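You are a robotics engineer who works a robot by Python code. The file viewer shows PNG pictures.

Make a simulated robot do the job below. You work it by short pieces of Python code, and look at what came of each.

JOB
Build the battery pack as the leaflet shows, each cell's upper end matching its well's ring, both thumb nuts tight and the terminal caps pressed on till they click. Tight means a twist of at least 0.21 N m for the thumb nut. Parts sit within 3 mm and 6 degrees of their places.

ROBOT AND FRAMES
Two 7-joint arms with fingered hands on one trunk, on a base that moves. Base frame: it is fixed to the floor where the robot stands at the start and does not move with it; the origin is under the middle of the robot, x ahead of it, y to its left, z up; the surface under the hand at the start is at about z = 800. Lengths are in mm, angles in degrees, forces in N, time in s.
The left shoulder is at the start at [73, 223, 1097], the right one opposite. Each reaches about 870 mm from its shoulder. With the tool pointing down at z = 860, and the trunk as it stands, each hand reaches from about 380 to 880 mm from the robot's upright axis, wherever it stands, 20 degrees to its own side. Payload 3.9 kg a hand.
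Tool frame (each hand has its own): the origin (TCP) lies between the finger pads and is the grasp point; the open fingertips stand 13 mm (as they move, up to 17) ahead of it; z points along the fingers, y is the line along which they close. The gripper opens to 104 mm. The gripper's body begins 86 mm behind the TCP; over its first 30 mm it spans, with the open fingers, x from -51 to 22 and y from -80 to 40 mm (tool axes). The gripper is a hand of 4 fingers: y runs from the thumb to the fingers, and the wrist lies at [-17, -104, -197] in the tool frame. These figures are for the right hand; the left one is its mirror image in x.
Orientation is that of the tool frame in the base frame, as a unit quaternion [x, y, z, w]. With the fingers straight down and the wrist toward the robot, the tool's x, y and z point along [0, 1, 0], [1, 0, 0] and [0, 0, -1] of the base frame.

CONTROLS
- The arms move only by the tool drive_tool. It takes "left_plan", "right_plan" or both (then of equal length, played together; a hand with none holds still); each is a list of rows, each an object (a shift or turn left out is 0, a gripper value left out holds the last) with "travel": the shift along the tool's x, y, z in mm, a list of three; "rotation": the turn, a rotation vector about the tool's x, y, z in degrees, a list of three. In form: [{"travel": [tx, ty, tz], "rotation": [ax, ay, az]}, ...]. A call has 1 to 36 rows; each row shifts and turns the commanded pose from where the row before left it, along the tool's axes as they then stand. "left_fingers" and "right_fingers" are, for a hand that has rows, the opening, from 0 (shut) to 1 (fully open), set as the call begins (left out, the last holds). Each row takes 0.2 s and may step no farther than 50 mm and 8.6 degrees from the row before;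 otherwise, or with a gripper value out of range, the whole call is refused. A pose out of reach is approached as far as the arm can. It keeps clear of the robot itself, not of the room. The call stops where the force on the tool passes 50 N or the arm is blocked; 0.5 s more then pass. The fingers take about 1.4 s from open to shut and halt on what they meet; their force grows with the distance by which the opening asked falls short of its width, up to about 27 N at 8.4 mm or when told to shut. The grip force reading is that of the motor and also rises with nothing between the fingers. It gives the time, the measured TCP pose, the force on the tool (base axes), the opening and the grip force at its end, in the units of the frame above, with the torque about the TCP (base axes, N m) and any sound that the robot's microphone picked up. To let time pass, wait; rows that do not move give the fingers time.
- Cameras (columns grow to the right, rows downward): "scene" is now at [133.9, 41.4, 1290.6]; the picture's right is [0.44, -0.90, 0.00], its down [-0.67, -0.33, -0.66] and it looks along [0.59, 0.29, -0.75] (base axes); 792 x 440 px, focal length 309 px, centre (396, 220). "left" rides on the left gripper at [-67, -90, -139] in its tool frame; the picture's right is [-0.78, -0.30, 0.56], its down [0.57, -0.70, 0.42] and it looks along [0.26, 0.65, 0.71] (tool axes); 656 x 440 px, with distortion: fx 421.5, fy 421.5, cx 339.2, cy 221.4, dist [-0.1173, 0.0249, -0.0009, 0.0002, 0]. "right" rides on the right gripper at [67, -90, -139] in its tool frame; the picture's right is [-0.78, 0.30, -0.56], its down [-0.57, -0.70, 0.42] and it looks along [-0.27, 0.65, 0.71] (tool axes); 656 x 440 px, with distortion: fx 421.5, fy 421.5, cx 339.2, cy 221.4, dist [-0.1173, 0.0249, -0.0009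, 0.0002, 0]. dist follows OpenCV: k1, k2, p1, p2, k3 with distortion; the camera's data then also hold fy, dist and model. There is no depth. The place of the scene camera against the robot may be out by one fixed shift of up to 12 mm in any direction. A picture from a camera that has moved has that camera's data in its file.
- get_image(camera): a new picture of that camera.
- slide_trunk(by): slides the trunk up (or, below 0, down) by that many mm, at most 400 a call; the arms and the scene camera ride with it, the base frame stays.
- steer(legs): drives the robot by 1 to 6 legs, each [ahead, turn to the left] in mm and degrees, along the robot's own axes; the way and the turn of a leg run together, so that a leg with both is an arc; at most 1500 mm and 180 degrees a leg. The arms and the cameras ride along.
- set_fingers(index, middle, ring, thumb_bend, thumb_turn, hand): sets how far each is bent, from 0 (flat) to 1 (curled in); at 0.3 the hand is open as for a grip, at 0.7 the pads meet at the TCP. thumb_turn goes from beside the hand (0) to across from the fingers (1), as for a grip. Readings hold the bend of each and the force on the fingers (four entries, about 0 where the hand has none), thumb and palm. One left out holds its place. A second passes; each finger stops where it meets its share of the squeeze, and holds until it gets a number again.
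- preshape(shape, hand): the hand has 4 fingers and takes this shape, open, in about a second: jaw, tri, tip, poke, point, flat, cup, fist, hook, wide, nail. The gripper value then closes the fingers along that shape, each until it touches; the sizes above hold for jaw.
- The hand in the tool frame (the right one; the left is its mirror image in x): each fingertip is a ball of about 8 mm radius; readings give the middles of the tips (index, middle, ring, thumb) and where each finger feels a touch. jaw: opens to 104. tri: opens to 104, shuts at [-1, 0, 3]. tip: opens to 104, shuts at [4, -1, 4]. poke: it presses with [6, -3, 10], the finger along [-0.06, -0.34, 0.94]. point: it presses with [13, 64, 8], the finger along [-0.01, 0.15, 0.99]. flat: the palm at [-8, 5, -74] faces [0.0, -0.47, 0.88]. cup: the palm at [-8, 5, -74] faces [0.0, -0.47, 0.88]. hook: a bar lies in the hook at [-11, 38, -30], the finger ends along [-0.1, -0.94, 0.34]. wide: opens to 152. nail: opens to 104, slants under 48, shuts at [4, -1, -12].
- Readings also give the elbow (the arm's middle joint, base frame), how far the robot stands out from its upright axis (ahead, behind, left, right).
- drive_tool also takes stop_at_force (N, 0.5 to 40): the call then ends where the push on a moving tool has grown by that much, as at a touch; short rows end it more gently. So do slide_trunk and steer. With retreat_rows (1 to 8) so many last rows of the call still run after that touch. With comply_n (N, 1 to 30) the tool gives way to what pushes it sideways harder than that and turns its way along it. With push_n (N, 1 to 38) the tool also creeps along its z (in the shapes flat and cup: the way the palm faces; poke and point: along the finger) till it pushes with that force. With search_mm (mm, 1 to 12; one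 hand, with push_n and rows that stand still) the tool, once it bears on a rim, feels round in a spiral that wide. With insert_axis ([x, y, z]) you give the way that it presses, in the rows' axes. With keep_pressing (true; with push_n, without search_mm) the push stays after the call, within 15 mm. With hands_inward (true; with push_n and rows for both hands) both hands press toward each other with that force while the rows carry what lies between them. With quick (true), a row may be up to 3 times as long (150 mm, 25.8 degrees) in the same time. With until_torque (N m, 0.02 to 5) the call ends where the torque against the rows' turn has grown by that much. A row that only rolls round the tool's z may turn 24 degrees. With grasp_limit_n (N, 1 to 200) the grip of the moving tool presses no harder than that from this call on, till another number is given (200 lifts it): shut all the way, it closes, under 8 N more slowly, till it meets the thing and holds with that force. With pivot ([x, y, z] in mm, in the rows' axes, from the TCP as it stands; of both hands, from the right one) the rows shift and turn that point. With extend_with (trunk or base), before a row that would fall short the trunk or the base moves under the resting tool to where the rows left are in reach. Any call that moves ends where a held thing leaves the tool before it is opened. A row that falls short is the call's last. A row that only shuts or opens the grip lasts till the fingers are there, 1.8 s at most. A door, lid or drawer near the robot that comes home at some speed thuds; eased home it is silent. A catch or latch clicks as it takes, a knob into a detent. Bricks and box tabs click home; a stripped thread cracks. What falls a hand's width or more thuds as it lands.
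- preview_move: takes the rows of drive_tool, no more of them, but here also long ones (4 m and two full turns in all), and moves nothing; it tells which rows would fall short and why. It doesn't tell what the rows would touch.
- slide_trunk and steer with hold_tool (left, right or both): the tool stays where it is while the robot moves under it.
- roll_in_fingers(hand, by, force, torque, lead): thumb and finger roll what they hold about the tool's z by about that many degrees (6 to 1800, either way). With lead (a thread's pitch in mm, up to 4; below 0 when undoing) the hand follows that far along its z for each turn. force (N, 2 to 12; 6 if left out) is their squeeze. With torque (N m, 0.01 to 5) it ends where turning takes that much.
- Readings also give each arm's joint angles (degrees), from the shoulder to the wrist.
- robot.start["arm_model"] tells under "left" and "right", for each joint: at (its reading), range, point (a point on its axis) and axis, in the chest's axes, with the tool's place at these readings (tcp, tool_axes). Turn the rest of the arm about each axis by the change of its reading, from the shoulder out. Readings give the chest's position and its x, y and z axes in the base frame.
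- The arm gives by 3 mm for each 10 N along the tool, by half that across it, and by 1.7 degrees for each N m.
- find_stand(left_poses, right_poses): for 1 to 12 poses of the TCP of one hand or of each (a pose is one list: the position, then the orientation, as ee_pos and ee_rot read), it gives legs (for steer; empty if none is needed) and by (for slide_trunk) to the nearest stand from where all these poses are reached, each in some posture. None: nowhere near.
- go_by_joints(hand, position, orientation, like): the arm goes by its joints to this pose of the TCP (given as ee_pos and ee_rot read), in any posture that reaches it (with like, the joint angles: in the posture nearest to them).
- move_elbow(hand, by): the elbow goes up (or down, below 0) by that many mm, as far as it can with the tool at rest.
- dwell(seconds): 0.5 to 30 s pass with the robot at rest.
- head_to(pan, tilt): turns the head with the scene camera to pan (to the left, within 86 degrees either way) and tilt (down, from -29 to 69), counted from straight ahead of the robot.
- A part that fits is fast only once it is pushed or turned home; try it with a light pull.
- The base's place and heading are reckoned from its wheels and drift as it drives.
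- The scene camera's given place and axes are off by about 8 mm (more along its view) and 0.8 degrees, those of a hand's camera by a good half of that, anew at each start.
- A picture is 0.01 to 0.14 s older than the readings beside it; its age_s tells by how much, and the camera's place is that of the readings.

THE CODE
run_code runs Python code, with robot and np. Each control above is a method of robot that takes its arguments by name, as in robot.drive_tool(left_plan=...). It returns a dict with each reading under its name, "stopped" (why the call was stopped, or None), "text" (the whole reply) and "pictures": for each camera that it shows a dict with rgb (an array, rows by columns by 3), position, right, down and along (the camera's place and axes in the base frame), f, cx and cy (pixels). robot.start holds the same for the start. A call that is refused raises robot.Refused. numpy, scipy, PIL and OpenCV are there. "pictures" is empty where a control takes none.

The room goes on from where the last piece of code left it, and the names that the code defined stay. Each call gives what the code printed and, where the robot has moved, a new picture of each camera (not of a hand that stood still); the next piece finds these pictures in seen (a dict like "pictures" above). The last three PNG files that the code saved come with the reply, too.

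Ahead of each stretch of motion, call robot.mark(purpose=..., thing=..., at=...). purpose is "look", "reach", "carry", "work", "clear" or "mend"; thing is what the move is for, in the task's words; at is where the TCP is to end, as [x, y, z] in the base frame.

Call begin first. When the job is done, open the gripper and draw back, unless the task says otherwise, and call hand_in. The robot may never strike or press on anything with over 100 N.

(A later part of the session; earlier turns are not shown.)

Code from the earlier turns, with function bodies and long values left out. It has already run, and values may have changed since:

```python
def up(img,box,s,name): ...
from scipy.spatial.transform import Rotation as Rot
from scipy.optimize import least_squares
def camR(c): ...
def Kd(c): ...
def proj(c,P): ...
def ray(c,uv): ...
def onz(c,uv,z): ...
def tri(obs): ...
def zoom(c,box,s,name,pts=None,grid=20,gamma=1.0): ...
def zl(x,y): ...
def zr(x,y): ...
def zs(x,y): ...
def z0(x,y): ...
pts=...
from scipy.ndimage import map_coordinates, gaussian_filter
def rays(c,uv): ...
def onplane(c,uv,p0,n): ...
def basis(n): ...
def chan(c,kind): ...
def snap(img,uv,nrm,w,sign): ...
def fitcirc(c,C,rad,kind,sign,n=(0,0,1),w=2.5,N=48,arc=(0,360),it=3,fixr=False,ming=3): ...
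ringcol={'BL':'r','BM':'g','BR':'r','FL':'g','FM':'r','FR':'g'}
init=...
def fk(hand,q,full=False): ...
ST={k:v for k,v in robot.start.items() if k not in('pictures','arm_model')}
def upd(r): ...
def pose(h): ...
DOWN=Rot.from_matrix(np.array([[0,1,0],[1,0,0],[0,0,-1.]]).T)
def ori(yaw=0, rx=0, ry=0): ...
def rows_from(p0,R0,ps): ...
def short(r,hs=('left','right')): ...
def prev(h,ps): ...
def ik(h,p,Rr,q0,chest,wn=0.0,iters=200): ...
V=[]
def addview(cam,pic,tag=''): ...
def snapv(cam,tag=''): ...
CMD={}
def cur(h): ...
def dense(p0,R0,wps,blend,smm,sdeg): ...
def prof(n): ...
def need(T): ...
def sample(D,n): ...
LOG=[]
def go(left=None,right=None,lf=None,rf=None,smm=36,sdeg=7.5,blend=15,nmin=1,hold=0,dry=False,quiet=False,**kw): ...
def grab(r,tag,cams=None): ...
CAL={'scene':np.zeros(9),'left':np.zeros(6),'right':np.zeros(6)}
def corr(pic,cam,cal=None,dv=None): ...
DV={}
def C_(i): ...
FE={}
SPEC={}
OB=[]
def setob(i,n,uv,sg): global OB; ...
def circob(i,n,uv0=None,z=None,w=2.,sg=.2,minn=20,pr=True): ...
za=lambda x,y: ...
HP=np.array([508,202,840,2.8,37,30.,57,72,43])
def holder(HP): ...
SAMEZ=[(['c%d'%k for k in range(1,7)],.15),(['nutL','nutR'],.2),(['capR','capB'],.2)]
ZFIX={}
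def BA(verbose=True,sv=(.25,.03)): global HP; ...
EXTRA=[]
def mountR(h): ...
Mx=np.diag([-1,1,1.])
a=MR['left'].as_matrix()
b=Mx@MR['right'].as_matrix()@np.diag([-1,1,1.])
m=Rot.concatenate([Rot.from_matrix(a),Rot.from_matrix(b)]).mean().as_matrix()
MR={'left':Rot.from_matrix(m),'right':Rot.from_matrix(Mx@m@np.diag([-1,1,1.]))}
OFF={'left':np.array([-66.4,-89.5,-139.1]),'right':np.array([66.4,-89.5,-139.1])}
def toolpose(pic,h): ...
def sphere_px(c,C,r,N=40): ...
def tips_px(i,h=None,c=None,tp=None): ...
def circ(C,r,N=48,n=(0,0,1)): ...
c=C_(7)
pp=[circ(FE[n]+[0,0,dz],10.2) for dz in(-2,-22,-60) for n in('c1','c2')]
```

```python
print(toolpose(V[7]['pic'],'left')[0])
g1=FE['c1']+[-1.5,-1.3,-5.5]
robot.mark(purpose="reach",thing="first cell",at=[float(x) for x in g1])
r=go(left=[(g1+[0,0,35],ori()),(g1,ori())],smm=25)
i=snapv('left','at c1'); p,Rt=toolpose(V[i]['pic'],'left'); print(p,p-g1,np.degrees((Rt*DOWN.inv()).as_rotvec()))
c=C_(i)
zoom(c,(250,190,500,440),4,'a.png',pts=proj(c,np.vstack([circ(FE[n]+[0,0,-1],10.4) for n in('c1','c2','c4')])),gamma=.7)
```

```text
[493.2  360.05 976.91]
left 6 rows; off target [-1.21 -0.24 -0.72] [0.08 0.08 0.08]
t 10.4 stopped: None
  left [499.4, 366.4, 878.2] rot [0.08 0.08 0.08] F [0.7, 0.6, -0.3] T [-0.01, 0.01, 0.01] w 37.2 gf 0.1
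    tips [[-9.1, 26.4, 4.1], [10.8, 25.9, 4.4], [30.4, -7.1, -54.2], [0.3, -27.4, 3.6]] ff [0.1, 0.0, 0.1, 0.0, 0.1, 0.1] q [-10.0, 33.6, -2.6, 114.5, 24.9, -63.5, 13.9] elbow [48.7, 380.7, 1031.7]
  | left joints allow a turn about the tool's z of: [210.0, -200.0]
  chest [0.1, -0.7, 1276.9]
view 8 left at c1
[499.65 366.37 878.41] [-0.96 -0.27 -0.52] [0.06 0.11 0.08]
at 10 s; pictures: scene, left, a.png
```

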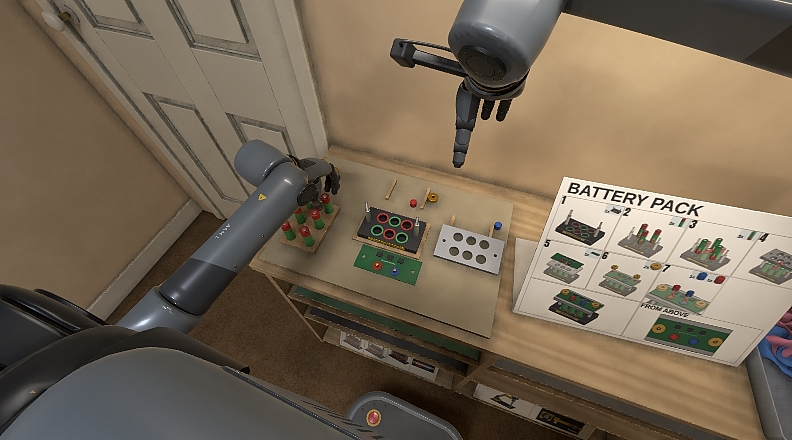

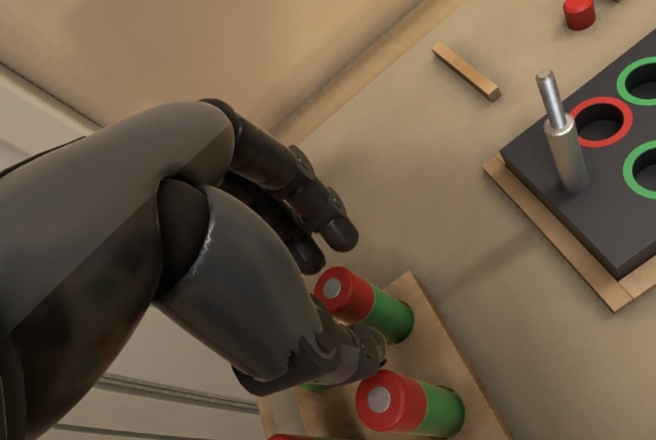

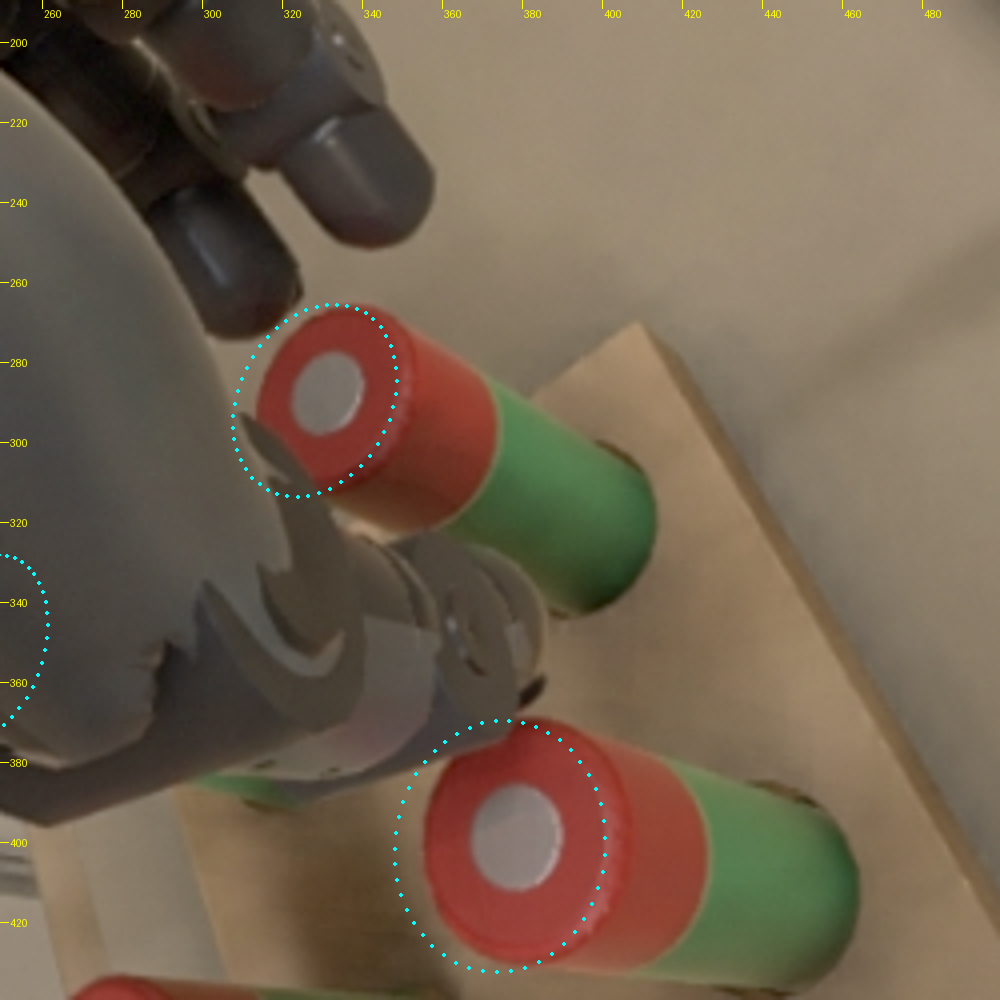

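```python
zb=lambda x,y:(250+x/4-.5,190+y/4-.5)
SPEC.update({'c%d'%k:dict(rad=4.4,kind='b',sign=-1) for k in range(1,7)})
for k in ringcol: SPEC['w'+k]['rad']=11.05
circob(8,'c1',zb(328,393),882,w=3);circob(8,'c2',zb(516,837),882,w=3);circob(8,'wBL',(601,120),832,w=3);circob(8,'wBM',(646,80),832,w=3,minn=15);circob(8,'wFL',(655,170),832,w=3,minn=15)
setob(8,'rackBR',zb(640,321),.6)
BA(True)
zoom(C_(8),(470,0,656,320),4,'a.png',pts=proj(C_(8),[FE[n] for n in('studL','shL','frFL','frBL','capR','wBL','stickLnear')]),gamma=.7)
```

```text
8 c1 [502.64 366.8  882.  ] r 4.54 n 48 rms 0.07
   8 c2 [452.64 363.83 882.  ] r 4.45 n 48 rms 0.04
   8 wBL [529.28 229.71 832.  ] r 11.02 n 45 rms 0.05
   8 wBM [531.06 199.09 832.  ] r 10.96 n 26 rms 0.03
   8 wFL [491.46 227.71 832.  ] r 11.04 n 21 rms 0.02
cost 32.3 n 183
scene [ 2.83 -1.05  5.38 -0.45 -0.06  0.29  7.6  -3.36 -2.47]
left [-1.    4.37  0.41 -0.16 -0.07 -0.35] sd [1.93 1.94 2.41 0.13 0.1  0.16]
right [ 3.56 -0.16  0.48 -0.05  0.5  -0.21] sd [1.96 1.94 2.39 0.2  0.2  0.19]
HP [512.7  198.69 829.96   3.04  38.17  31.05  60.03  73.36  44.94] sd [2.2  1.92 2.45 0.19 0.16 0.12 0.29 0.54 0.66]
  c1 [502.84 368.74 880.62] sd [2.22 1.96 2.28]
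  c2 [452.83 365.91 880.57] sd [2.2  1.95 2.28]
  c3 [402.92 363.16 880.6 ] sd [2.2  1.94 2.29]
  c4 [500.04 418.59 880.6 ] sd [2.28 1.97 2.29]
  c5 [450.09 415.88 880.6 ] sd [2.25 1.96 2.29]
  c6 [400.14 413.05 880.6 ] sd [2.23 1.96 2.29]
  capB [625.11 -35.66 824.6 ] sd [2.66 2.46 2.79]
  capR [610.15 180.57 824.6 ] sd [2.45 2.03 2.78]
  chip3 [446.51 148.82 813.98] sd [2.25 2.   3.3 ]
  frBL [556.68 285.86 819.97] sd [3.59 2.01 5.6 ]
  frFL [455.97 279.34 815.16] sd [2.25 1.95 3.06]
  matBR [721.43 -61.31 805.64] sd [4.   2.96 4.57]
  nutL [627.7  424.9  825.72] sd [2.65 2.16 2.82]
  nutR [644.64 138.78 825.72] sd [2.55 2.1  2.81]
  pcbBL [452.69 248.76 813.2 ] sd [2.35 2.   3.12]
  plBL [570.4   88.29 829.29] sd [2.57 2.11 3.62]
  plFL [487.43  84.1  819.48] sd [2.32 2.07 3.35]
  plh1 [549.7   44.62 828.51] sd [2.51 2.18 3.51]
  plh3 [552.83 -17.32 828.69] sd [2.59 2.38 3.51]
  plh4 [511.71  42.76 824.02] sd [2.4  2.16 3.39]
  plhL [529.08  72.63 826.44] sd [2.42 2.1  3.45]
  rackBR [523.68 348.78 823.7 ] sd [2.44 2.   3.  ]
  stickLnear [600.44 251.49 816.25] sd [2.46 2.04 2.89]
 view 0 scene rms 0.32 dv [ 0.01 -0.01 -0.    0.    0.   -0.  ] []
 view 1 left rms 0.15 dv [-0.09  0.24 -0.01  0.02  0.01  0.01] []
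 view 2 right rms 0.16 dv [ 0.01 -0.03  0.02 -0.   -0.   -0.  ] []
 view 7 left rms 0.34 dv [ 0.06 -0.64 -0.3  -0.04 -0.   -0.  ] []
 view 8 left rms 0.16 dv [ 0.01  0.44  0.3   0.02 -0.   -0.  ] []
at 10 s; pictures: a.png
```

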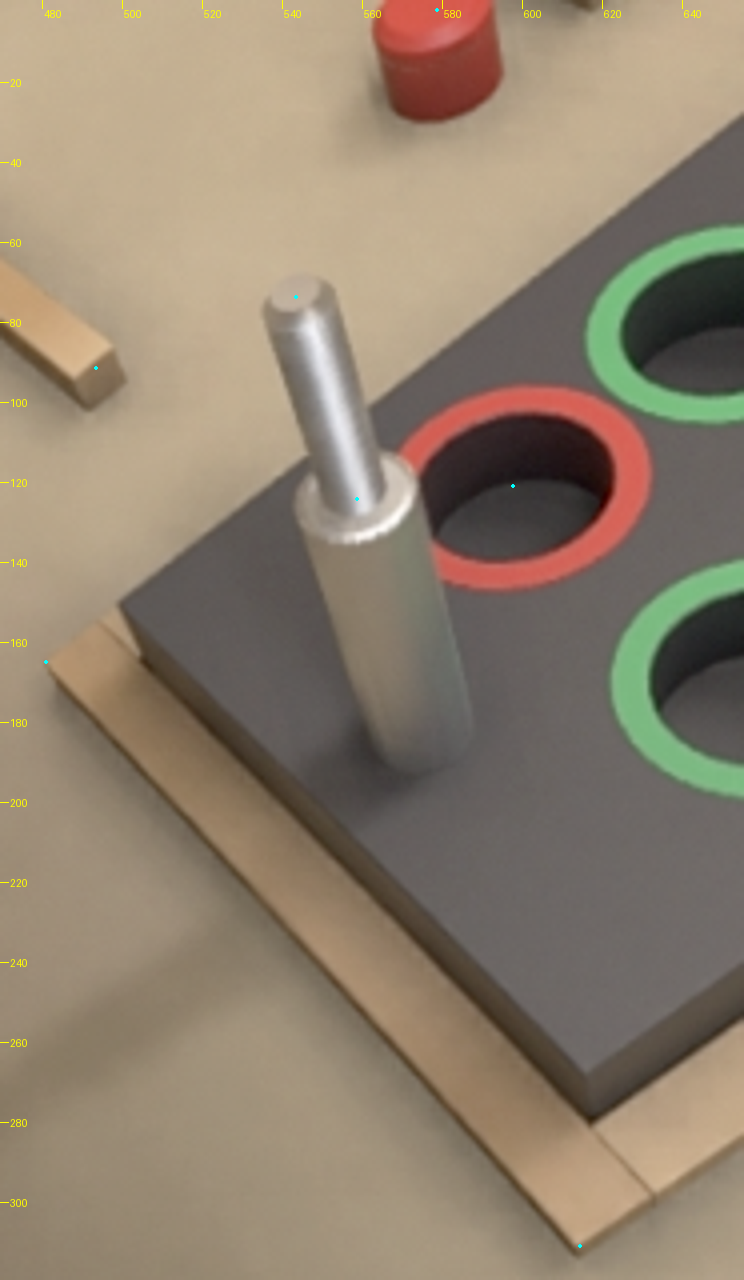

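```python
setob(8,'studL',(470+295/4-.5,294/4-.5),.4); setob(8,'shL',(470+357/4-.5,497/4-.5),.6)
def rel(h,d,rv=None):
    p,Rr=cur(h); return (p+np.array(d,float),Rr if rv is None else Rot.from_rotvec(np.radians(rv))*Rr)
r=go(left=[rel('left',[1.7,1.0,-3.8])],quiet=True)
def grip(h,val,n=1,**kw):
    r=upd(robot.drive_tool(**{h+'_plan':[{'travel':[0,0,0],'rotation':[0,0,0]}]*n,h+'_fingers':float(val)},**kw)); LOG.append(r); short(r,[h]); return r
r=grip('left',0,grasp_limit_n=12)
i=snapv('left','grip c1'); p,Rt=toolpose(V[i]['pic'],'left'); print(p,np.degrees((Rt*DOWN.inv()).as_rotvec()))
c=C_(i)
zoom(c,(250,190,500,440),4,'a.png',pts=proj(c,np.vstack([circ(FE[n]+[0,0,-1],10.4) for n in('c1','c2')])),gamma=.7)
```

```text
left 1 rows; off target [ 0.69 -0.44 -0.62] [-0.08  0.24  0.08]
t 12.4 stopped: None
  left [502.9, 367.3, 874.9] rot [0.08 0.08 0.08] F [0.2, 0.5, 0.0] T [0.02, -0.02, 0.0] w 12.0 gf 6.9
    tips [[-7.4, 12.4, 3.5], [11.1, 10.8, 4.0], [30.4, -7.1, -54.2], [-0.5, -19.2, 3.1]] ff [1.6, 1.3, 0.0, 0.0, 2.9, 0.0] q [-9.5, 33.5, -2.8, 113.4, 24.9, -62.9, 13.7] elbow [48.6, 380.9, 1035.3]
  | left_touch: [[-5.0, 7.0, 4.1], [6.1, 5.2, 4.3], -, [-1.0, -11.9, 3.3]]
  | left joints allow a turn about the tool's z of: [210.0, -200.0]
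  chest [0.1, -0.6, 1276.9]
view 9 left grip c1
[501.83 368.64 876.1 ] [0.1  0.01 0.13]
at 12 s; pictures: scene, left, a.png
```

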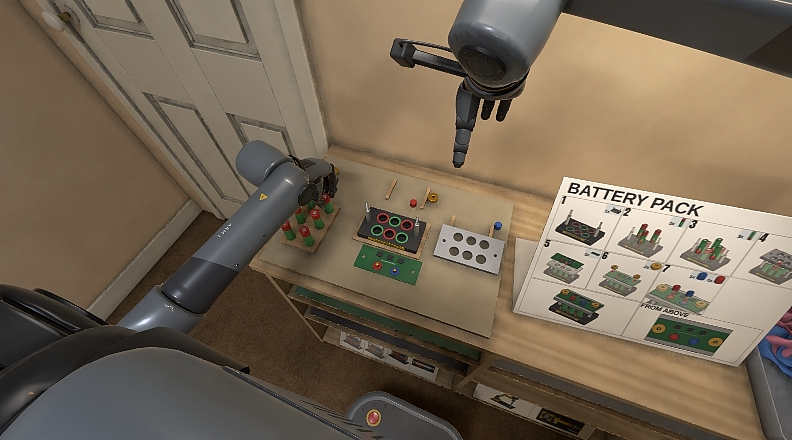

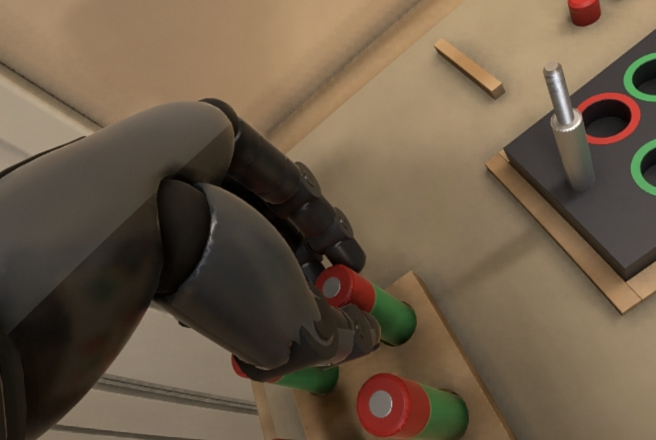

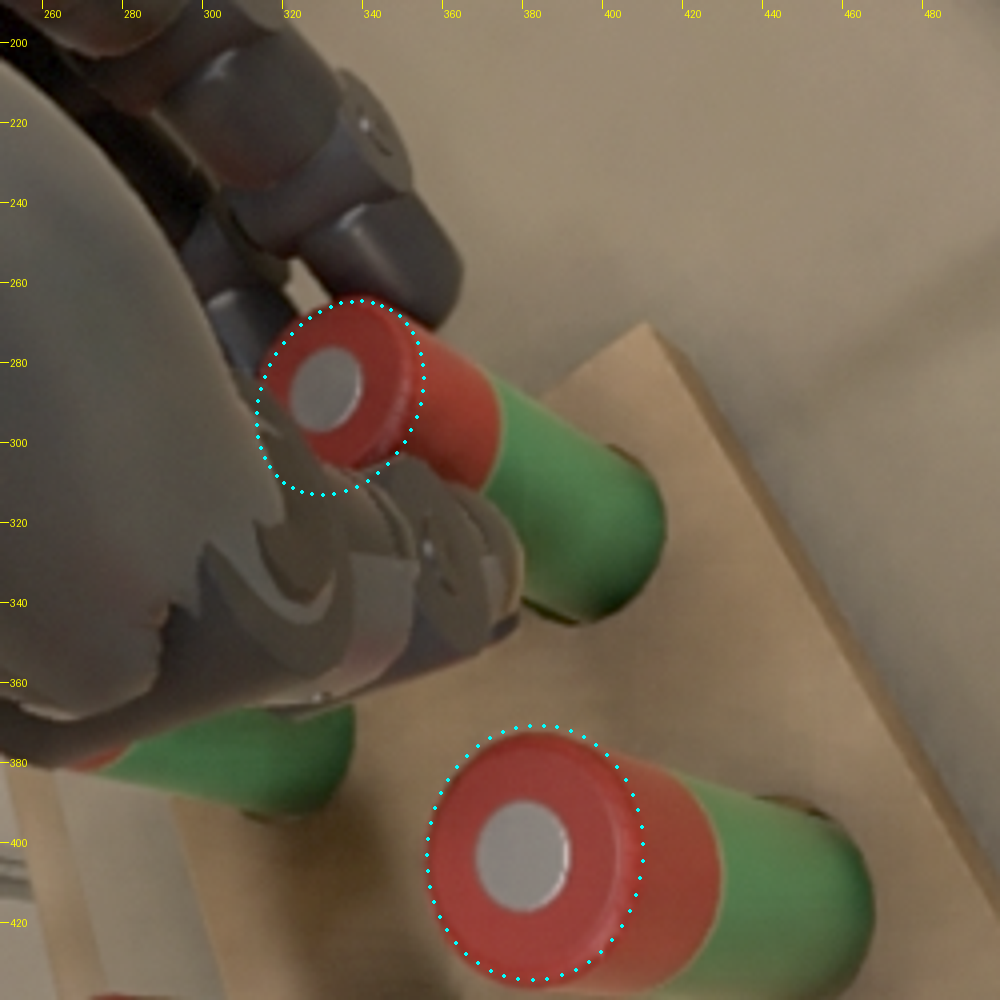

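```python
def besttool(i,cmd=None):
    v=V[i]; h=v['cam']; p,Rt=toolpose(v.setdefault('raw',v['pic']),h); ps=[p,np.array(v['st'][h+'_ee_pos'])]
    if cmd is not None: ps.append(np.array(cmd))
    p=np.mean(ps,0); pic=dict(v['raw']); pic['position']=p+Rt.apply(OFF[h]); v['pic']=pic; v['tp']=(p,Rt); return p,Rt
print(besttool(1,[399.1,411.6,1078.9])[0],besttool(2)[0],besttool(7)[0],besttool(8,g1)[0],besttool(9,CMD['left'][0])[0])
def touchcirc(t,r=10.0):
    t=np.array(t,float); so=least_squares(lambda p:np.linalg.norm(t[:,:2]-p,axis=1)-r,[0,0]); return so.x,so.fun
print(ST['left_touch'])
tc=[x for x in ST['left_touch'] if x is not None and not isinstance(x,str)]
print(touchcirc(tc),touchcirc([ST['left_fingertips'][j] for j in(0,1,3)],17))
SPEC['c1g']=SPEC['c1']; FE['c1g']=FE['c1'].copy()
circob(9,'c1g',zb(326,389),880.6,w=3);circob(9,'c2',zb(521,855),880.6,w=3);circob(9,'wBL',(607,118),830,w=3);circob(9,'wBM',(654,77),830,w=3,minn=15)
setob(9,'rackBR',zb(647,323),.6)
SAMEZ[0][0].append('c1g')
def inhand(i,n,xy,sg):
    def f(cal,F,dv):
        p,Rt=V[i]['tp']; return (Rt.inv().apply(F[n]-p-dv[i][:3])[:2]-xy)/sg
    return f
EXTRA.append(inhand(9,'c1g',np.array([-0.6,-2.5]),.6))
BA(True,sv=(.35,.04))
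```

```text
[ 399.37  411.6  1078.86] [ 526.16   72.09 1140.36] [493.1  359.68 977.1 ] [499.89 366.47 878.51] [502.34 367.86 875.37]
[[-5.0, 7.0, 4.1], [6.1, 5.2, 4.3], None, [-1.0, -11.9, 3.3]]
(array([-0.78, -1.99]), array([-0.07, -0.04, -0.09])) (array([ 0.63, -2.44]), array([-0.13, -0.12, -0.2 ]))
   9 c1g [503.67 368.17 880.6 ] r 4.52 n 48 rms 0.07
   9 c2 [452.68 365.27 880.6 ] r 4.45 n 48 rms 0.04
   9 wBL [530.15 229.83 830.  ] r 11.11 n 42 rms 0.04
   9 wBM [532.07 198.89 830.  ] r 11.05 n 22 rms 0.02
cost 30.8 n 200
scene [ 2.57 -0.49  3.93 -0.45 -0.05  0.29  5.64 -3.67 -2.21]
left [ 0.2   6.17 -2.71 -0.07 -0.1  -0.31] sd [1.31 1.09 1.68 0.13 0.1  0.16]
right [ 3.62  1.52 -1.99 -0.16  0.47 -0.25] sd [1.74 1.64 1.97 0.2  0.18 0.18]
HP [509.12 197.75 831.34   3.02  38.15  31.01  59.96  73.49  45.08] sd [0.91 0.76 2.4  0.19 0.16 0.12 0.27 0.39 0.41]
  c1 [499.47 367.71 881.74] sd [0.66 0.64 2.23]
  c1g [500.31 367.72 881.73] sd [0.63 0.62 2.23]
  c2 [449.43 364.91 881.68] sd [0.65 0.64 2.23]
  c3 [399.47 362.26 881.72] sd [0.68 0.7  2.23]
  c4 [496.73 417.62 881.72] sd [0.72 0.67 2.23]
  c5 [446.73 414.94 881.72] sd [0.7  0.67 2.23]
  c6 [396.74 412.15 881.72] sd [0.7  0.71 2.23]
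  capB [621.21 -36.38 826.2 ] sd [1.84 1.7  2.75]
  capR [606.37 179.58 826.2 ] sd [1.37 0.94 2.74]
  chip3 [442.92 147.95 815.46] sd [1.06 1.01 3.24]
  frBL [553.26 284.79 821.26] sd [2.93 0.84 5.57]
  frFL [452.58 278.38 816.31] sd [0.9  0.75 3.02]
  matBR [717.18 -61.95 807.4 ] sd [3.41 2.31 4.52]
  nutL [624.22 423.64 827.35] sd [1.47 1.05 2.78]
  nutR [640.78 137.81 827.36] sd [1.56 1.08 2.77]
  pcbBL [449.21 247.85 814.48] sd [1.18 0.92 3.08]
  plBL [566.69  87.43 830.75] sd [1.64 1.18 3.57]
  plFL [483.8   83.26 820.96] sd [1.26 1.15 3.29]
  plh1 [546.    43.8  829.98] sd [1.59 1.33 3.46]
  plh3 [549.1  -18.08 830.2 ] sd [1.75 1.63 3.45]
  plh4 [508.04  41.94 825.51] sd [1.43 1.31 3.33]
  plhL [525.42  71.79 827.9 ] sd [1.44 1.2  3.4 ]
  rackBR [520.19 347.74 825.25] sd [1.2  0.78 2.88]
  stickLnear [596.72 250.41 817.85] sd [1.33 0.88 2.84]
 view 0 scene rms 0.33 dv [ 0.02 -0.01 -0.01  0.    0.   -0.  ] []
 view 1 left rms 0.14 dv [ 0.04  0.12  0.01  0.01 -0.01  0.02] []
 view 2 right rms 0.16 dv [-0.01 -0.07  0.04 -0.01 -0.   -0.  ] []
 view 7 left rms 0.31 dv [ 0.02 -0.62 -0.39 -0.03 -0.    0.01] []
 view 8 left rms 0.12 dv [-0.24  0.16  0.38 -0.    0.   -0.01] []
 view 9 left rms 0.19 dv [ 0.17  0.42 -0.04  0.02  0.01 -0.01] []
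at 12 s; pictures: none, as the robot has not moved
```

```python
w=FE['wBL']; hov=np.array([w[0]+3.2,w[1]+0.6,w[2]+63.7+9])
robot.mark(purpose="carry",thing="red-up cell to the far left red well",at=[float(hov[0]),float(hov[1]),885.])
p=cur('left')[0]
r=go(left=[(p+[0,0,45],ori()),([540,300,945],ori()),([hov[0]+4,hov[1]+4,935],ori()),(hov,ori())],blend=16,smm=30,hold=1)
def shot(h,tag):
    i=snapv(h,tag); p,Rt=besttool(i,CMD[h][0] if CMD.get(h) else None); print(' tool',p,np.degrees((Rt*DOWN.inv()).as_rotvec())); return i
i=shot('left','hover BL')
zoom(C_(i),(280,220,520,440),5,'a.png',pts=proj(C_(i),np.vstack([circ(FE['w'+k],11.05) for k in ringcol])),gamma=.7)
```

```text
left 10 rows; off target [ 1.77 -1.02  0.66] [0.08 0.08 0.08]
t 14.9 stopped: None
  left [531.5, 229.3, 904.7] rot [0.08 0.08 0.08] F [-0.1, -1.2, 0.0] T [0.02, 0.01, 0.0] w 11.1 gf 12.7
    tips [[-7.4, 12.4, 3.5], [11.1, 10.8, 4.0], [29.8, -5.9, -64.3], [-0.1, -17.1, 3.0]] ff [6.8, 5.3, 0.1, 0.0, 11.5, 0.1] q [1.1, 27.1, -19.4, 116.5, 9.0, -73.7, 29.5] elbow [105.0, 347.3, 1015.7]
  | left_touch: [[-4.6, 8.0, 4.2], [7.0, 6.3, 4.1], -, [-0.3, -11.7, 3.6]]
  | left joints allow a turn about the tool's z of: [230.0, -100.0]
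  chest [0.2, -0.6, 1276.9]
view 10 left hover BL
 tool [530.53 229.39 905.05] [0.09 0.06 0.08]
at 15 s; pictures: scene, left, a.png
```

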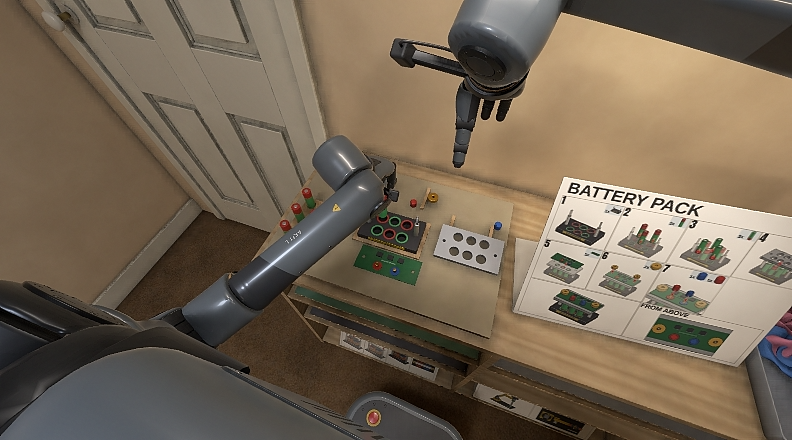

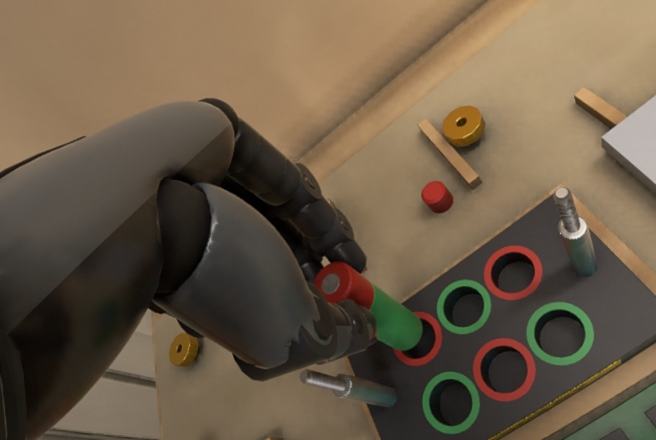

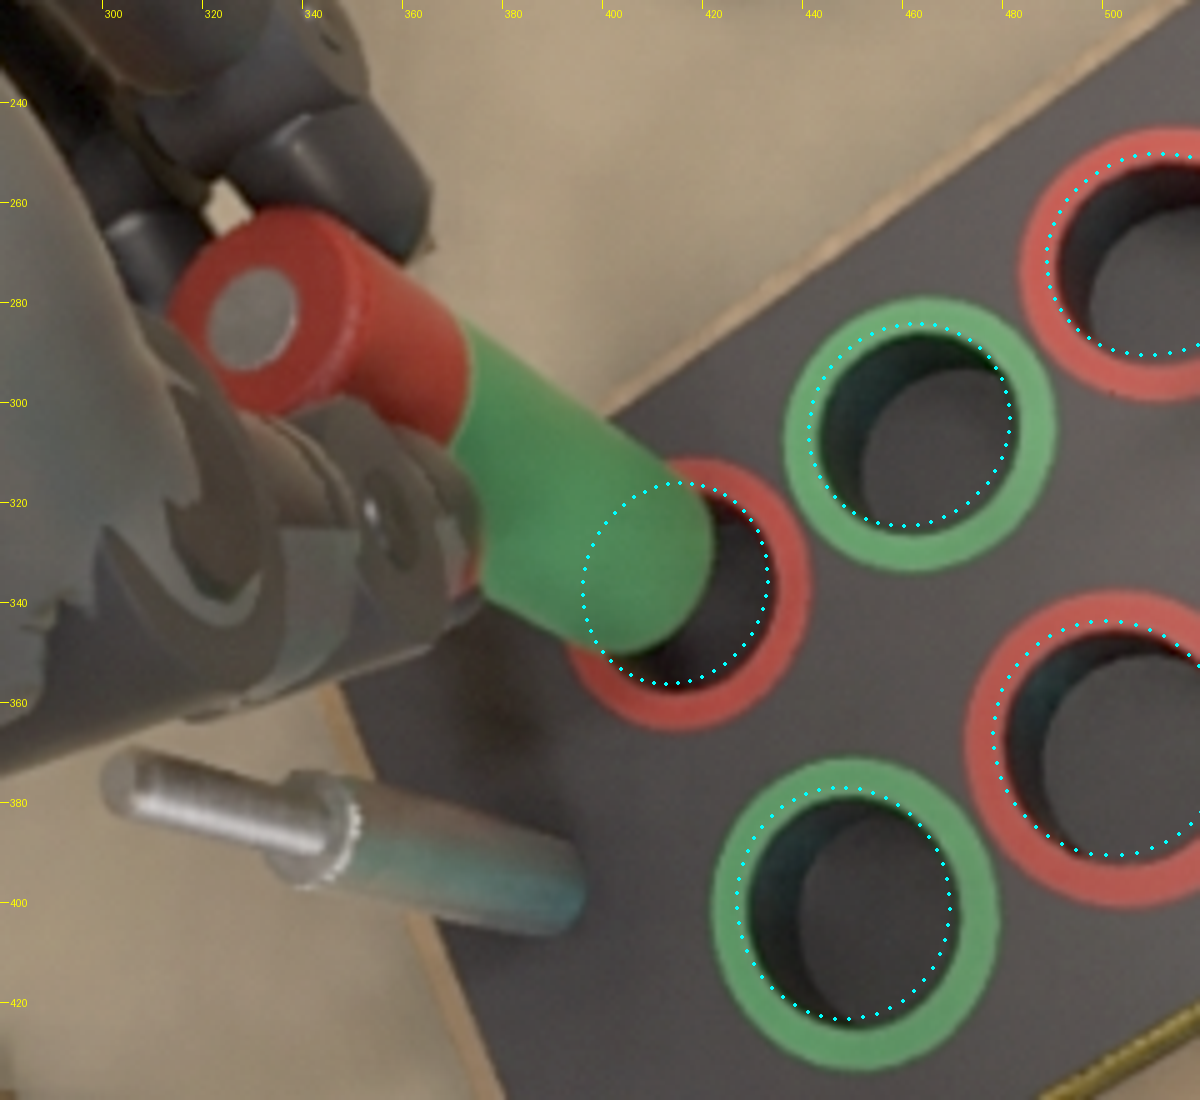

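```python
for k in ringcol:
    if k!='BL': circob(10,'w'+k,w=3.5)
zc=lambda x,y:(280+x/5-.5,220+y/5-.5)
setob(10,'studR',(561.5,193.5),.7); setob(10,'nutR',(462.5,121.5),.7)
BA(False,sv=(.35,.04))
CELL=dict(r=10.5,L=70.,band=18.,btn=1.0,ch=0.8,rb=4.45)
def cell_contours(c,A,u,redup=True):
    """A: centre of the body's upper face, u: unit axis pointing to the lower end. returns list of (kind,pts3d, inner colour)"""
    r,Lc=CELL['r'],CELL['L']; o=np.array(c['position']); out=[]
    d=o-A; dp=d-u*(d@u); D=np.linalg.norm(dp); e1=dp/D; e2=np.cross(u,e1); a=np.arccos(r/D)
    sb=CELL['band'] if redup else Lc-CELL['band']
    for sg in(1,-1):
        for s in np.arange(4,Lc-3,2.):
            if abs(s-sb)<2.5: continue
            n=np.cos(a)*e1+sg*np.sin(a)*e2
            out.append(('side',A+u*s+r*n,u,A+u*s,'r' if (s<sb)==redup else 'g'))
    for th in np.linspace(-a*.9,a*.9,22):
        n=np.cos(th)*e1+np.sin(th)*e2; t=-np.sin(th)*e1+np.cos(th)*e2
        out.append(('bot',A+u*(Lc-CELL['ch'])+r*n,t,A+u*(Lc-8),'g' if redup else 'r'))
        out.append(('band',A+u*sb+r*n,t,A+u*(sb-8),'r' if redup else 'g'))
    for th in np.linspace(a*1.15,2*np.pi-a*1.15,18):
        n=np.cos(th)*e1+np.sin(th)*e2; t=-np.sin(th)*e1+np.cos(th)*e2
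        out.append(('top',A+u*CELL['ch']*.5+(r-CELL['ch']*.4)*n,t,A+u*3,'r' if redup else 'g'))
    if redup:
        for th in np.linspace(a*1.05,2*np.pi-a*1.05,14):
            n=np.cos(th)*e1+np.sin(th)*e2; t=-np.sin(th)*e1+np.cos(th)*e2
            out.append(('btn',A-u*CELL['btn']+CELL['rb']*n,t,A-u*CELL['btn'],'w'))
    return out
def cell_edges(c,A,u,redup,w,skip=()):
    ct=[x for x in cell_contours(c,A,u,redup)]
    P=np.array([x[1] for x in ct]); uv=proj(c,P); tg=proj(c,P+np.array([x[2] for x in ct])*.1)-uv
    nr=np.c_[tg[:,1],-tg[:,0]]; nr/=np.linalg.norm(nr,axis=1)[:,None]
    nr*=np.sign(((uv-proj(c,[x[3] for x in ct]))*nr).sum(1))[:,None]
    a=c['rgb'].astype(float); rg=a[...,0]-a[...,1]; red=(a[...,0]-a[...,1])/(a[...,0]+a[...,1]+15)
    er,sr,okr=snap(rg,uv,nr,w,-1); eg,sg_,okg=snap(rg,uv,nr,w,1)
    col=np.array([x[4] for x in ct]); isr=col=='r'
    e=np.where(isr[:,None],er,eg); s=np.where(isr,sr,sg_); ok=np.where(isr,okr,okg)&(s>2.5)
    ins=map_coordinates(red,(e-nr*2.5)[:,::-1].T,order=1,mode='nearest'); outs=map_coordinates(red,(e+nr*2.5)[:,::-1].T,order=1,mode='nearest')
    ok&=np.where(isr,ins>.28,np.where(col=='g',ins<-.09,(abs(ins)<.2)&(outs>.25)))
    ok&=np.array([x[0] not in skip for x in ct])
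    return e,nr,ok,[x[0] for x in ct]
def fitcell(cs,A,u,redup=True,prior=None,ws=(5,3,2,2),skip=(),free=()):
    A=np.array(A,float); u=np.array(u,float); e1,e2,u0=basis(u); x=np.r_[A,0,0,[CELL[k] for k in free]]
    def un(x):
        for k,v in zip(free,x[5:]): CELL[k]=v
        v=u0+e1*x[3]+e2*x[4]; return x[:3],v/np.linalg.norm(v)
    for w in ws:
        E=[cell_edges(c,*un(x),redup,w,skip) for c in cs]
        def f(x):
            A,u=un(x); o=[]
            for c,(e,nr,ok,kd) in zip(cs,E):
                uv=proj(c,[q[1] for q in cell_contours(c,A,u,redup)]); d=((uv-e)*nr).sum(1)[ok]/.5; o.append(d/(1+(d/1.5)**2)**.35)
            if prior: o.append(prior(A,u))
            return np.concatenate(o)
        so=least_squares(f,x,x_scale=np.r_[1,1,1,.02,.02,np.ones(len(free))]); x=so.x
    A,u=un(x); info=[]
    for c,(e,nr,ok,kd) in zip(cs,E):
        uv=proj(c,[q[1] for q in cell_contours(c,A,u,redup)]); d=((uv-e)*nr).sum(1); kd=np.array(kd)
        info.append({str(k):(int((ok&(kd==k)).sum()),round(float(np.median(d[ok&(kd==k)])),2)) for k in set(kd) if (ok&(kd==k)).any()})
    return A,u,info
def cellpx(c,A,u,redup=True): return proj(c,[q[1] for q in cell_contours(c,A,u,redup)])
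# model of a cell from those standing in the rack
for vs,n in(((7,8),'c1'),((7,8,9),'c2')):
    A0=FE[n]-[0,0,1.]
    A,u,info=fitcell([C_(j) for j in vs],A0,[0,0,-1.],skip=('bot',),free=('r','band','btn'),prior=lambda A,u:np.r_[u[:2]/.003])
    print(n,A,u,info,CELL)
```

```text
10 wBM [526.73 198.38 831.34] r 11.11 n 48 rms 0.03
   10 wBR [528.39 167.5  831.34] r 11.12 n 48 rms 0.03
   10 wFL [487.16 227.16 831.34] r 11.11 n 48 rms 0.02
   10 wFM [488.81 196.27 831.34] r 11.14 n 48 rms 0.02
   10 wFR [490.47 165.43 831.34] r 11.16 n 48 rms 0.02
cost 35.9 n 214
scene [ 2.18 -0.49  3.7  -0.51  0.04  0.48  5.11 -2.96 -2.03]
left [-0.1   6.23 -2.88  0.   -0.01 -0.11] sd [1.29 1.06 1.64 0.11 0.08 0.11]
right [ 3.25  1.92 -2.4  -0.31  0.53 -0.12] sd [1.65 1.62 1.92 0.18 0.18 0.17]
HP [508.32 197.64 831.23   2.81  38.12  31.01  59.94  73.56  45.18] sd [0.77 0.68 2.24 0.13 0.12 0.08 0.18 0.32 0.38]
Traceback (most recent call last):
  File "code20", line 66, in <module>
    A,u,info=fitcell([C_(j) for j in vs],A0,[0,0,-1.],skip=('bot',),free=('r','band','btn'),prior=lambda A,u:np.r_[u[:2]/.003])
             ~~~~~~~^^^^^^^^^^^^^^^^^^^^^^^^^^^^^^^^^^^^^^^^^^^^^^^^^^^^^^^^^^^^^^^^^^^^^^^^^^^^^^^^^^^^^^^^^^^^^^^^^^^^^^^^^^^
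  File "code20", line 56, in fitcell
    so=least_squares(f,x,x_scale=np.r_[1,1,1,.02,.02,np.ones(len(free))]); x=so.x
  File "code20", line 53, in f
    uv=proj(c,[q[1] for q in cell_contours(c,A,u,redup)]); d=((uv-e)*nr).sum(1)[ok]/.5; o.append(d/(1+(d/1.5)**2)**.35)
                                                               ~~^~
ValueError: operands could not be broadcast together with shapes (136,2) (134,2)
at 15 s; pictures: none, as the robot has not moved
```

```python
def cell_contours(c,A,u,redup=True):
    r,Lc=CELL['r'],CELL['L']; o=np.array(c['position']); out=[]
    d=o-A; dp=d-u*(d@u); D=np.linalg.norm(dp); e1=dp/D; e2=np.cross(u,e1); a=np.arccos(r/D)
    sb=CELL['band'] if redup else Lc-CELL['band']
    ss=np.array([4,6,8,10,12,14]+list(range(23,67,2)),float)
    for sg in(1,-1):
        n=np.cos(a)*e1+sg*np.sin(a)*e2
        for s_ in ss:
            s=s_ if redup else Lc-s_
            out.append(('side',A+u*s+r*n,u,A+u*s,'r' if s_<18 else 'g'))
    for th in np.linspace(-a*.9,a*.9,22):
        n=np.cos(th)*e1+np.sin(th)*e2; t=-np.sin(th)*e1+np.cos(th)*e2
        out.append(('bot',A+u*(Lc-CELL['ch'])+r*n,t,A+u*(Lc-8),'g' if redup else 'r'))
        out.append(('band',A+u*sb+r*n,t,A+u*(sb-8),'r' if redup else 'g'))
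    for th in np.linspace(a*1.15,2*np.pi-a*1.15,18):
        n=np.cos(th)*e1+np.sin(th)*e2; t=-np.sin(th)*e1+np.cos(th)*e2
        out.append(('top',A+u*CELL['ch']*.5+(r-CELL['ch']*.4)*n,t,A+u*3,'r' if redup else 'g'))
    if redup:
        for th in np.linspace(a*1.05,2*np.pi-a*1.05,14):
            n=np.cos(th)*e1+np.sin(th)*e2; t=-np.sin(th)*e1+np.cos(th)*e2
            out.append(('btn',A-u*CELL['btn']+CELL['rb']*n,t,A-u*CELL['btn'],'w'))
    return out
for vs,n in(((7,8),'c1'),((7,8,9),'c2')):
    CELL.update(r=10.5,band=18.,btn=1.)
    A0=FE[n]-[0,0,1.]
    A,u,info=fitcell([C_(j) for j in vs],A0,[0,0,-1.],skip=('bot',),free=('r','band','btn'),prior=lambda A,u:np.r_[u[:2]/.003])
    print(n,FE[n],A,u,info,CELL)
def touches(h):
    return np.array([x for x in ST[h+'_touch'] if x is not None])
def heldprior(tp,xy,ztop,sxy=.6,sz=1.):
    p,Rt=tp
    def f(A,u):
        a=Rt.inv().apply(A-p); v=Rt.inv().apply(u); q=a+v*(4-a[2])/v[2]
        return np.r_[(q[:2]-xy)/sxy,(a[2]-ztop)/sz]
    return f
i=10; tp=V[i]['tp']; xy=touchcirc(touches('left'))[0]; print(xy)
zt=V[9]['tp'][0][2]-(FE['c1g'][2]-CELL['btn']); print('ztop',zt)
A,u,info=fitcell([C_(i)],tp[0]+tp[1].apply([*xy,zt]),[0,0,-1.],prior=heldprior(tp,xy,zt),free=('L',))
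print(A,tp[1].inv().apply(A-tp[0]),np.degrees(u),info,CELL,'bottom',A+u*CELL['L'],'well',FE['wBL'])
zoom(C_(i),(290,240,460,380),7,'a.png',pts=cellpx(C_(i),A,u),gamma=.7)
```

```text
c1 [499.33 367.62 881.83] [499.79 367.91 880.77] [ 0. -0. -1.] [{'side': (28, 0.04), 'btn': (14, 0.08), 'band': (22, 0.04), 'top': (18, -0.06)}, {'side': (29, 0.02), 'btn': (14, -0.03), 'band': (20, 0.03), 'top': (14, 0.04)}] {'r': np.float64(10.266717646878085), 'L': 70.0, 'band': np.float64(17.78096524498404), 'btn': np.float64(0.6013792958322137), 'ch': 0.8, 'rb': 4.45}
c2 [449.29 365.03 881.78] [449.63 365.5  880.37] [ 0. -0. -1.] [{'side': (16, 0.17), 'btn': (14, -0.02), 'band': (22, 0.09), 'top': (18, -0.03)}, {'side': (16, 0.05), 'btn': (14, 0.02), 'band': (22, 0.05), 'top': (18, -0.04)}, {'side': (9, -0.05), 'btn': (14, -0.02), 'band': (20, -0.08), 'top': (18, -0.11)}] {'r': np.float64(10.394443842714693), 'L': 70.0, 'band': np.float64(17.635577393846592), 'btn': np.float64(0.6911767158885921), 'ch': 0.8, 'rb': 4.45}
[ 0.05 -1.23]
ztop -5.764668667754108
[530.72 228.81 911.39] [-0.57  0.18 -6.34] [ -2.32   1.53 -57.23] [{'bot': (22, 0.03), 'side': (36, -0.04), 'btn': (14, 0.2), 'band': (11, 0.18), 'top': (12, -0.13)}] {'r': np.float64(10.394443842714693), 'L': np.float64(69.4561671507756), 'band': np.float64(17.635577393846592), 'btn': np.float64(0.6911767158885921), 'ch': 0.8, 'rb': 4.45} bottom [527.9  230.67 842.01] well [525.83 229.55 831.23]
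at 15 s; pictures: a.png
```

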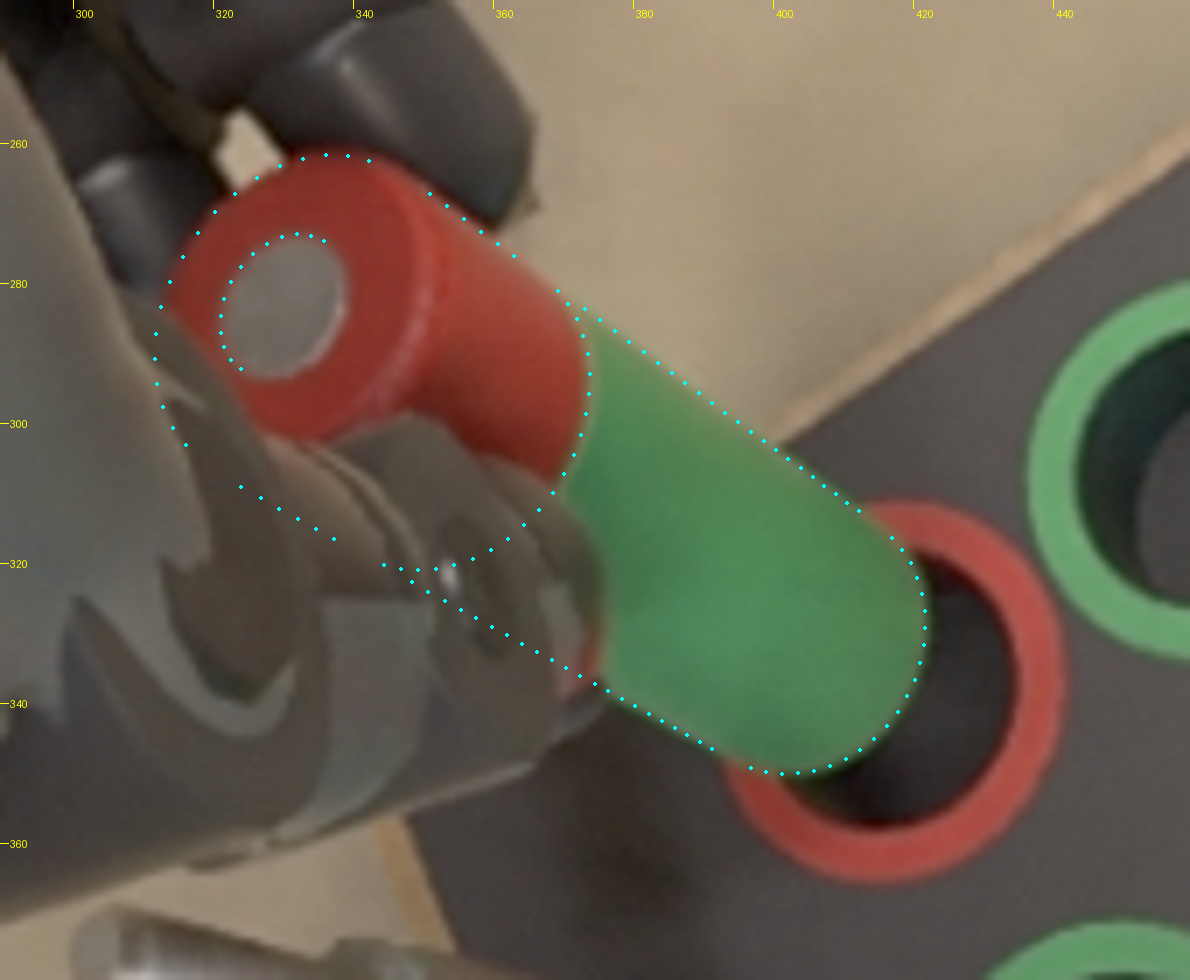

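```python
CELL.update(r=10.4,L=69.5,band=17.7,btn=.65)
def align_rot(u,v=(0,0,-1.)):
    ax=np.cross(u,v); s=np.linalg.norm(ax); return Rot.from_rotvec(ax/max(s,1e-9)*np.arctan2(s,np.dot(u,v)))
def cmd_for(h,i,B,u,target,level=True):
    """command pose that takes point B (base frame, seen in view i) to target and axis u to vertical"""
    p,Rt=V[i]['tp']; p=p+DV.get(i,np.zeros(6))[:3]; pc,Rc=cur(h)
    dR=align_rot(u) if level else Rot.identity()
    pn=np.array(target)-dR.apply(B-p); return pc+(pn-p),dR*Rc
print(DV[10])
B=A+u*CELL['L']
t=cmd_for('left',10,B,u,FE['wBL']+[0,0,2.5])
r=go(left=[t],smm=6,sdeg=2,hold=1)
def locate(i,names=None,w=3.0):
    """refine this view's camera place (shift only + small turn) from the rings seen"""
    DV.pop(i,None); c=C_(i); ob=[]
    for n in names or ['w'+k for k in ringcol]:
        sp=SPEC[n]; uv=proj(c,FE[n])[0]
        if not(-10<uv[0]<666 and -10<uv[1]<450): continue
        f=fitcirc(c,FE[n],sp['rad'],sp['kind'],sp['sign'],w=w)
        if f and f['n']>=30 and abs(f['r']-sp['rad'])<.4 and f['rms']<.12: ob.append((n,f['uv'])); setob(i,n,f['uv'],.2 if f['n']>40 else .4)
    if not ob: print('no rings'); return
    def f(x):
        c=corr(V[i]['pic'],V[i]['cam'],None,x); return np.r_[((proj(c,[FE[n] for n,_ in ob])-np.array([u for _,u in ob]))/.2).ravel(),x/np.repeat((.6,.06),3)]
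    so=least_squares(f,np.zeros(6),loss='soft_l1',f_scale=2); DV[i]=so.x; print(' located by',[n for n,_ in ob],so.x,'cost',round(so.cost,1))
HELD={}
def heldcell(h,i,redup=True,ztop=None,sz=.7,show=True,u0=None,extra=(),ws=(6,4,2,2)):
    p,Rt=V[i]['tp']; tp=(p+DV.get(i,np.zeros(6))[:3],Rt); xy=touchcirc(touches(h))[0]
    a0,v0=HELD.get(h,(np.r_[xy,-6],np.array([0,0,1.])))
    if ztop is None: ztop=a0[2]
    a0=np.r_[a0[:2],ztop]
    A,u,info=fitcell([C_(j) for j in (i,)+tuple(extra)],tp[0]+Rt.apply(a0),Rt.apply(v0) if u0 is None else u0,redup,prior=heldprior(tp,xy,ztop,sz=sz),ws=ws)
    HELD[h]=(Rt.inv().apply(A-tp[0]),Rt.inv().apply(u)); B=A+u*CELL['L']
    print(' touch xy',xy,'top in hand',HELD[h][0],'axis in hand',np.degrees(HELD[h][1][:2]),'tilt',np.degrees(u[:2]),'foot',B,info)
    if show:
        px=cellpx(C_(i),A,u,redup); lo=px.min(0)-30; hi=px.max(0)+30; zoom(C_(i),(*lo,*hi),5,'a.png',pts=px,gamma=.7)
    return B,u
HELD['left']=(tp[1].inv().apply(A-tp[0]),tp[1].inv().apply(u))
i=shot('left','rim BL'); locate(i); B,u=heldcell('left',i); print('foot - well',B-FE['wBL'])
```

```text
[ 0.39  0.09  0.33  0.   -0.02  0.  ]
left 4 rows; off target [ 0.4  -0.09 -0.77] [-0.01  0.13 -0.  ]
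t 15.9 stopped: None
  left [525.5, 230.8, 895.1] rot [-1.54 -2.19  0.03] F [-0.6, -0.5, -0.2] T [-0.06, -0.01, 0.02] w 11.1 gf 12.1
    tips [[-7.4, 12.4, 3.5], [11.1, 10.8, 4.0], [29.8, -5.9, -64.3], [-0.1, -17.1, 3.0]] ff [6.8, 5.2, 0.1, 0.1, 11.5, 0.0] q [-2.2, 26.9, -18.9, 117.1, 8.1, -68.8, 29.5] elbow [83.8, 344.4, 1011.5]
  | left_touch: [[-5.7, 7.8, 4.8], [8.4, 5.9, 3.5], -, [-1.5, -11.6, 3.2]]
  | left joints allow a turn about the tool's z of: [230.0, -100.0]
  chest [0.2, -0.5, 1276.9]
view 11 left rim BL
 tool [525.56 230.68 895.73] [-1.59 -2.12  0.12]
 located by ['wBM', 'wBR', 'wFL', 'wFM', 'wFR'] [ 0.41  0.33  0.17  0.02 -0.01 -0.04] cost 1.3
 touch xy [ 0.28 -0.9 ] top in hand [-0.34  0.29 -5.61] axis in hand [ 0.56 -3.42] tilt [-1.3  -1.04] foot [524.46 229.58 832.05] [{'bot': (15, 0.04), 'side': (36, -0.0), 'btn': (14, 0.29), 'band': (11, 0.21), 'top': (12, -0.18)}]
foot - well [-1.37  0.03  0.82]
at 16 s; pictures: scene, left, a.png
```

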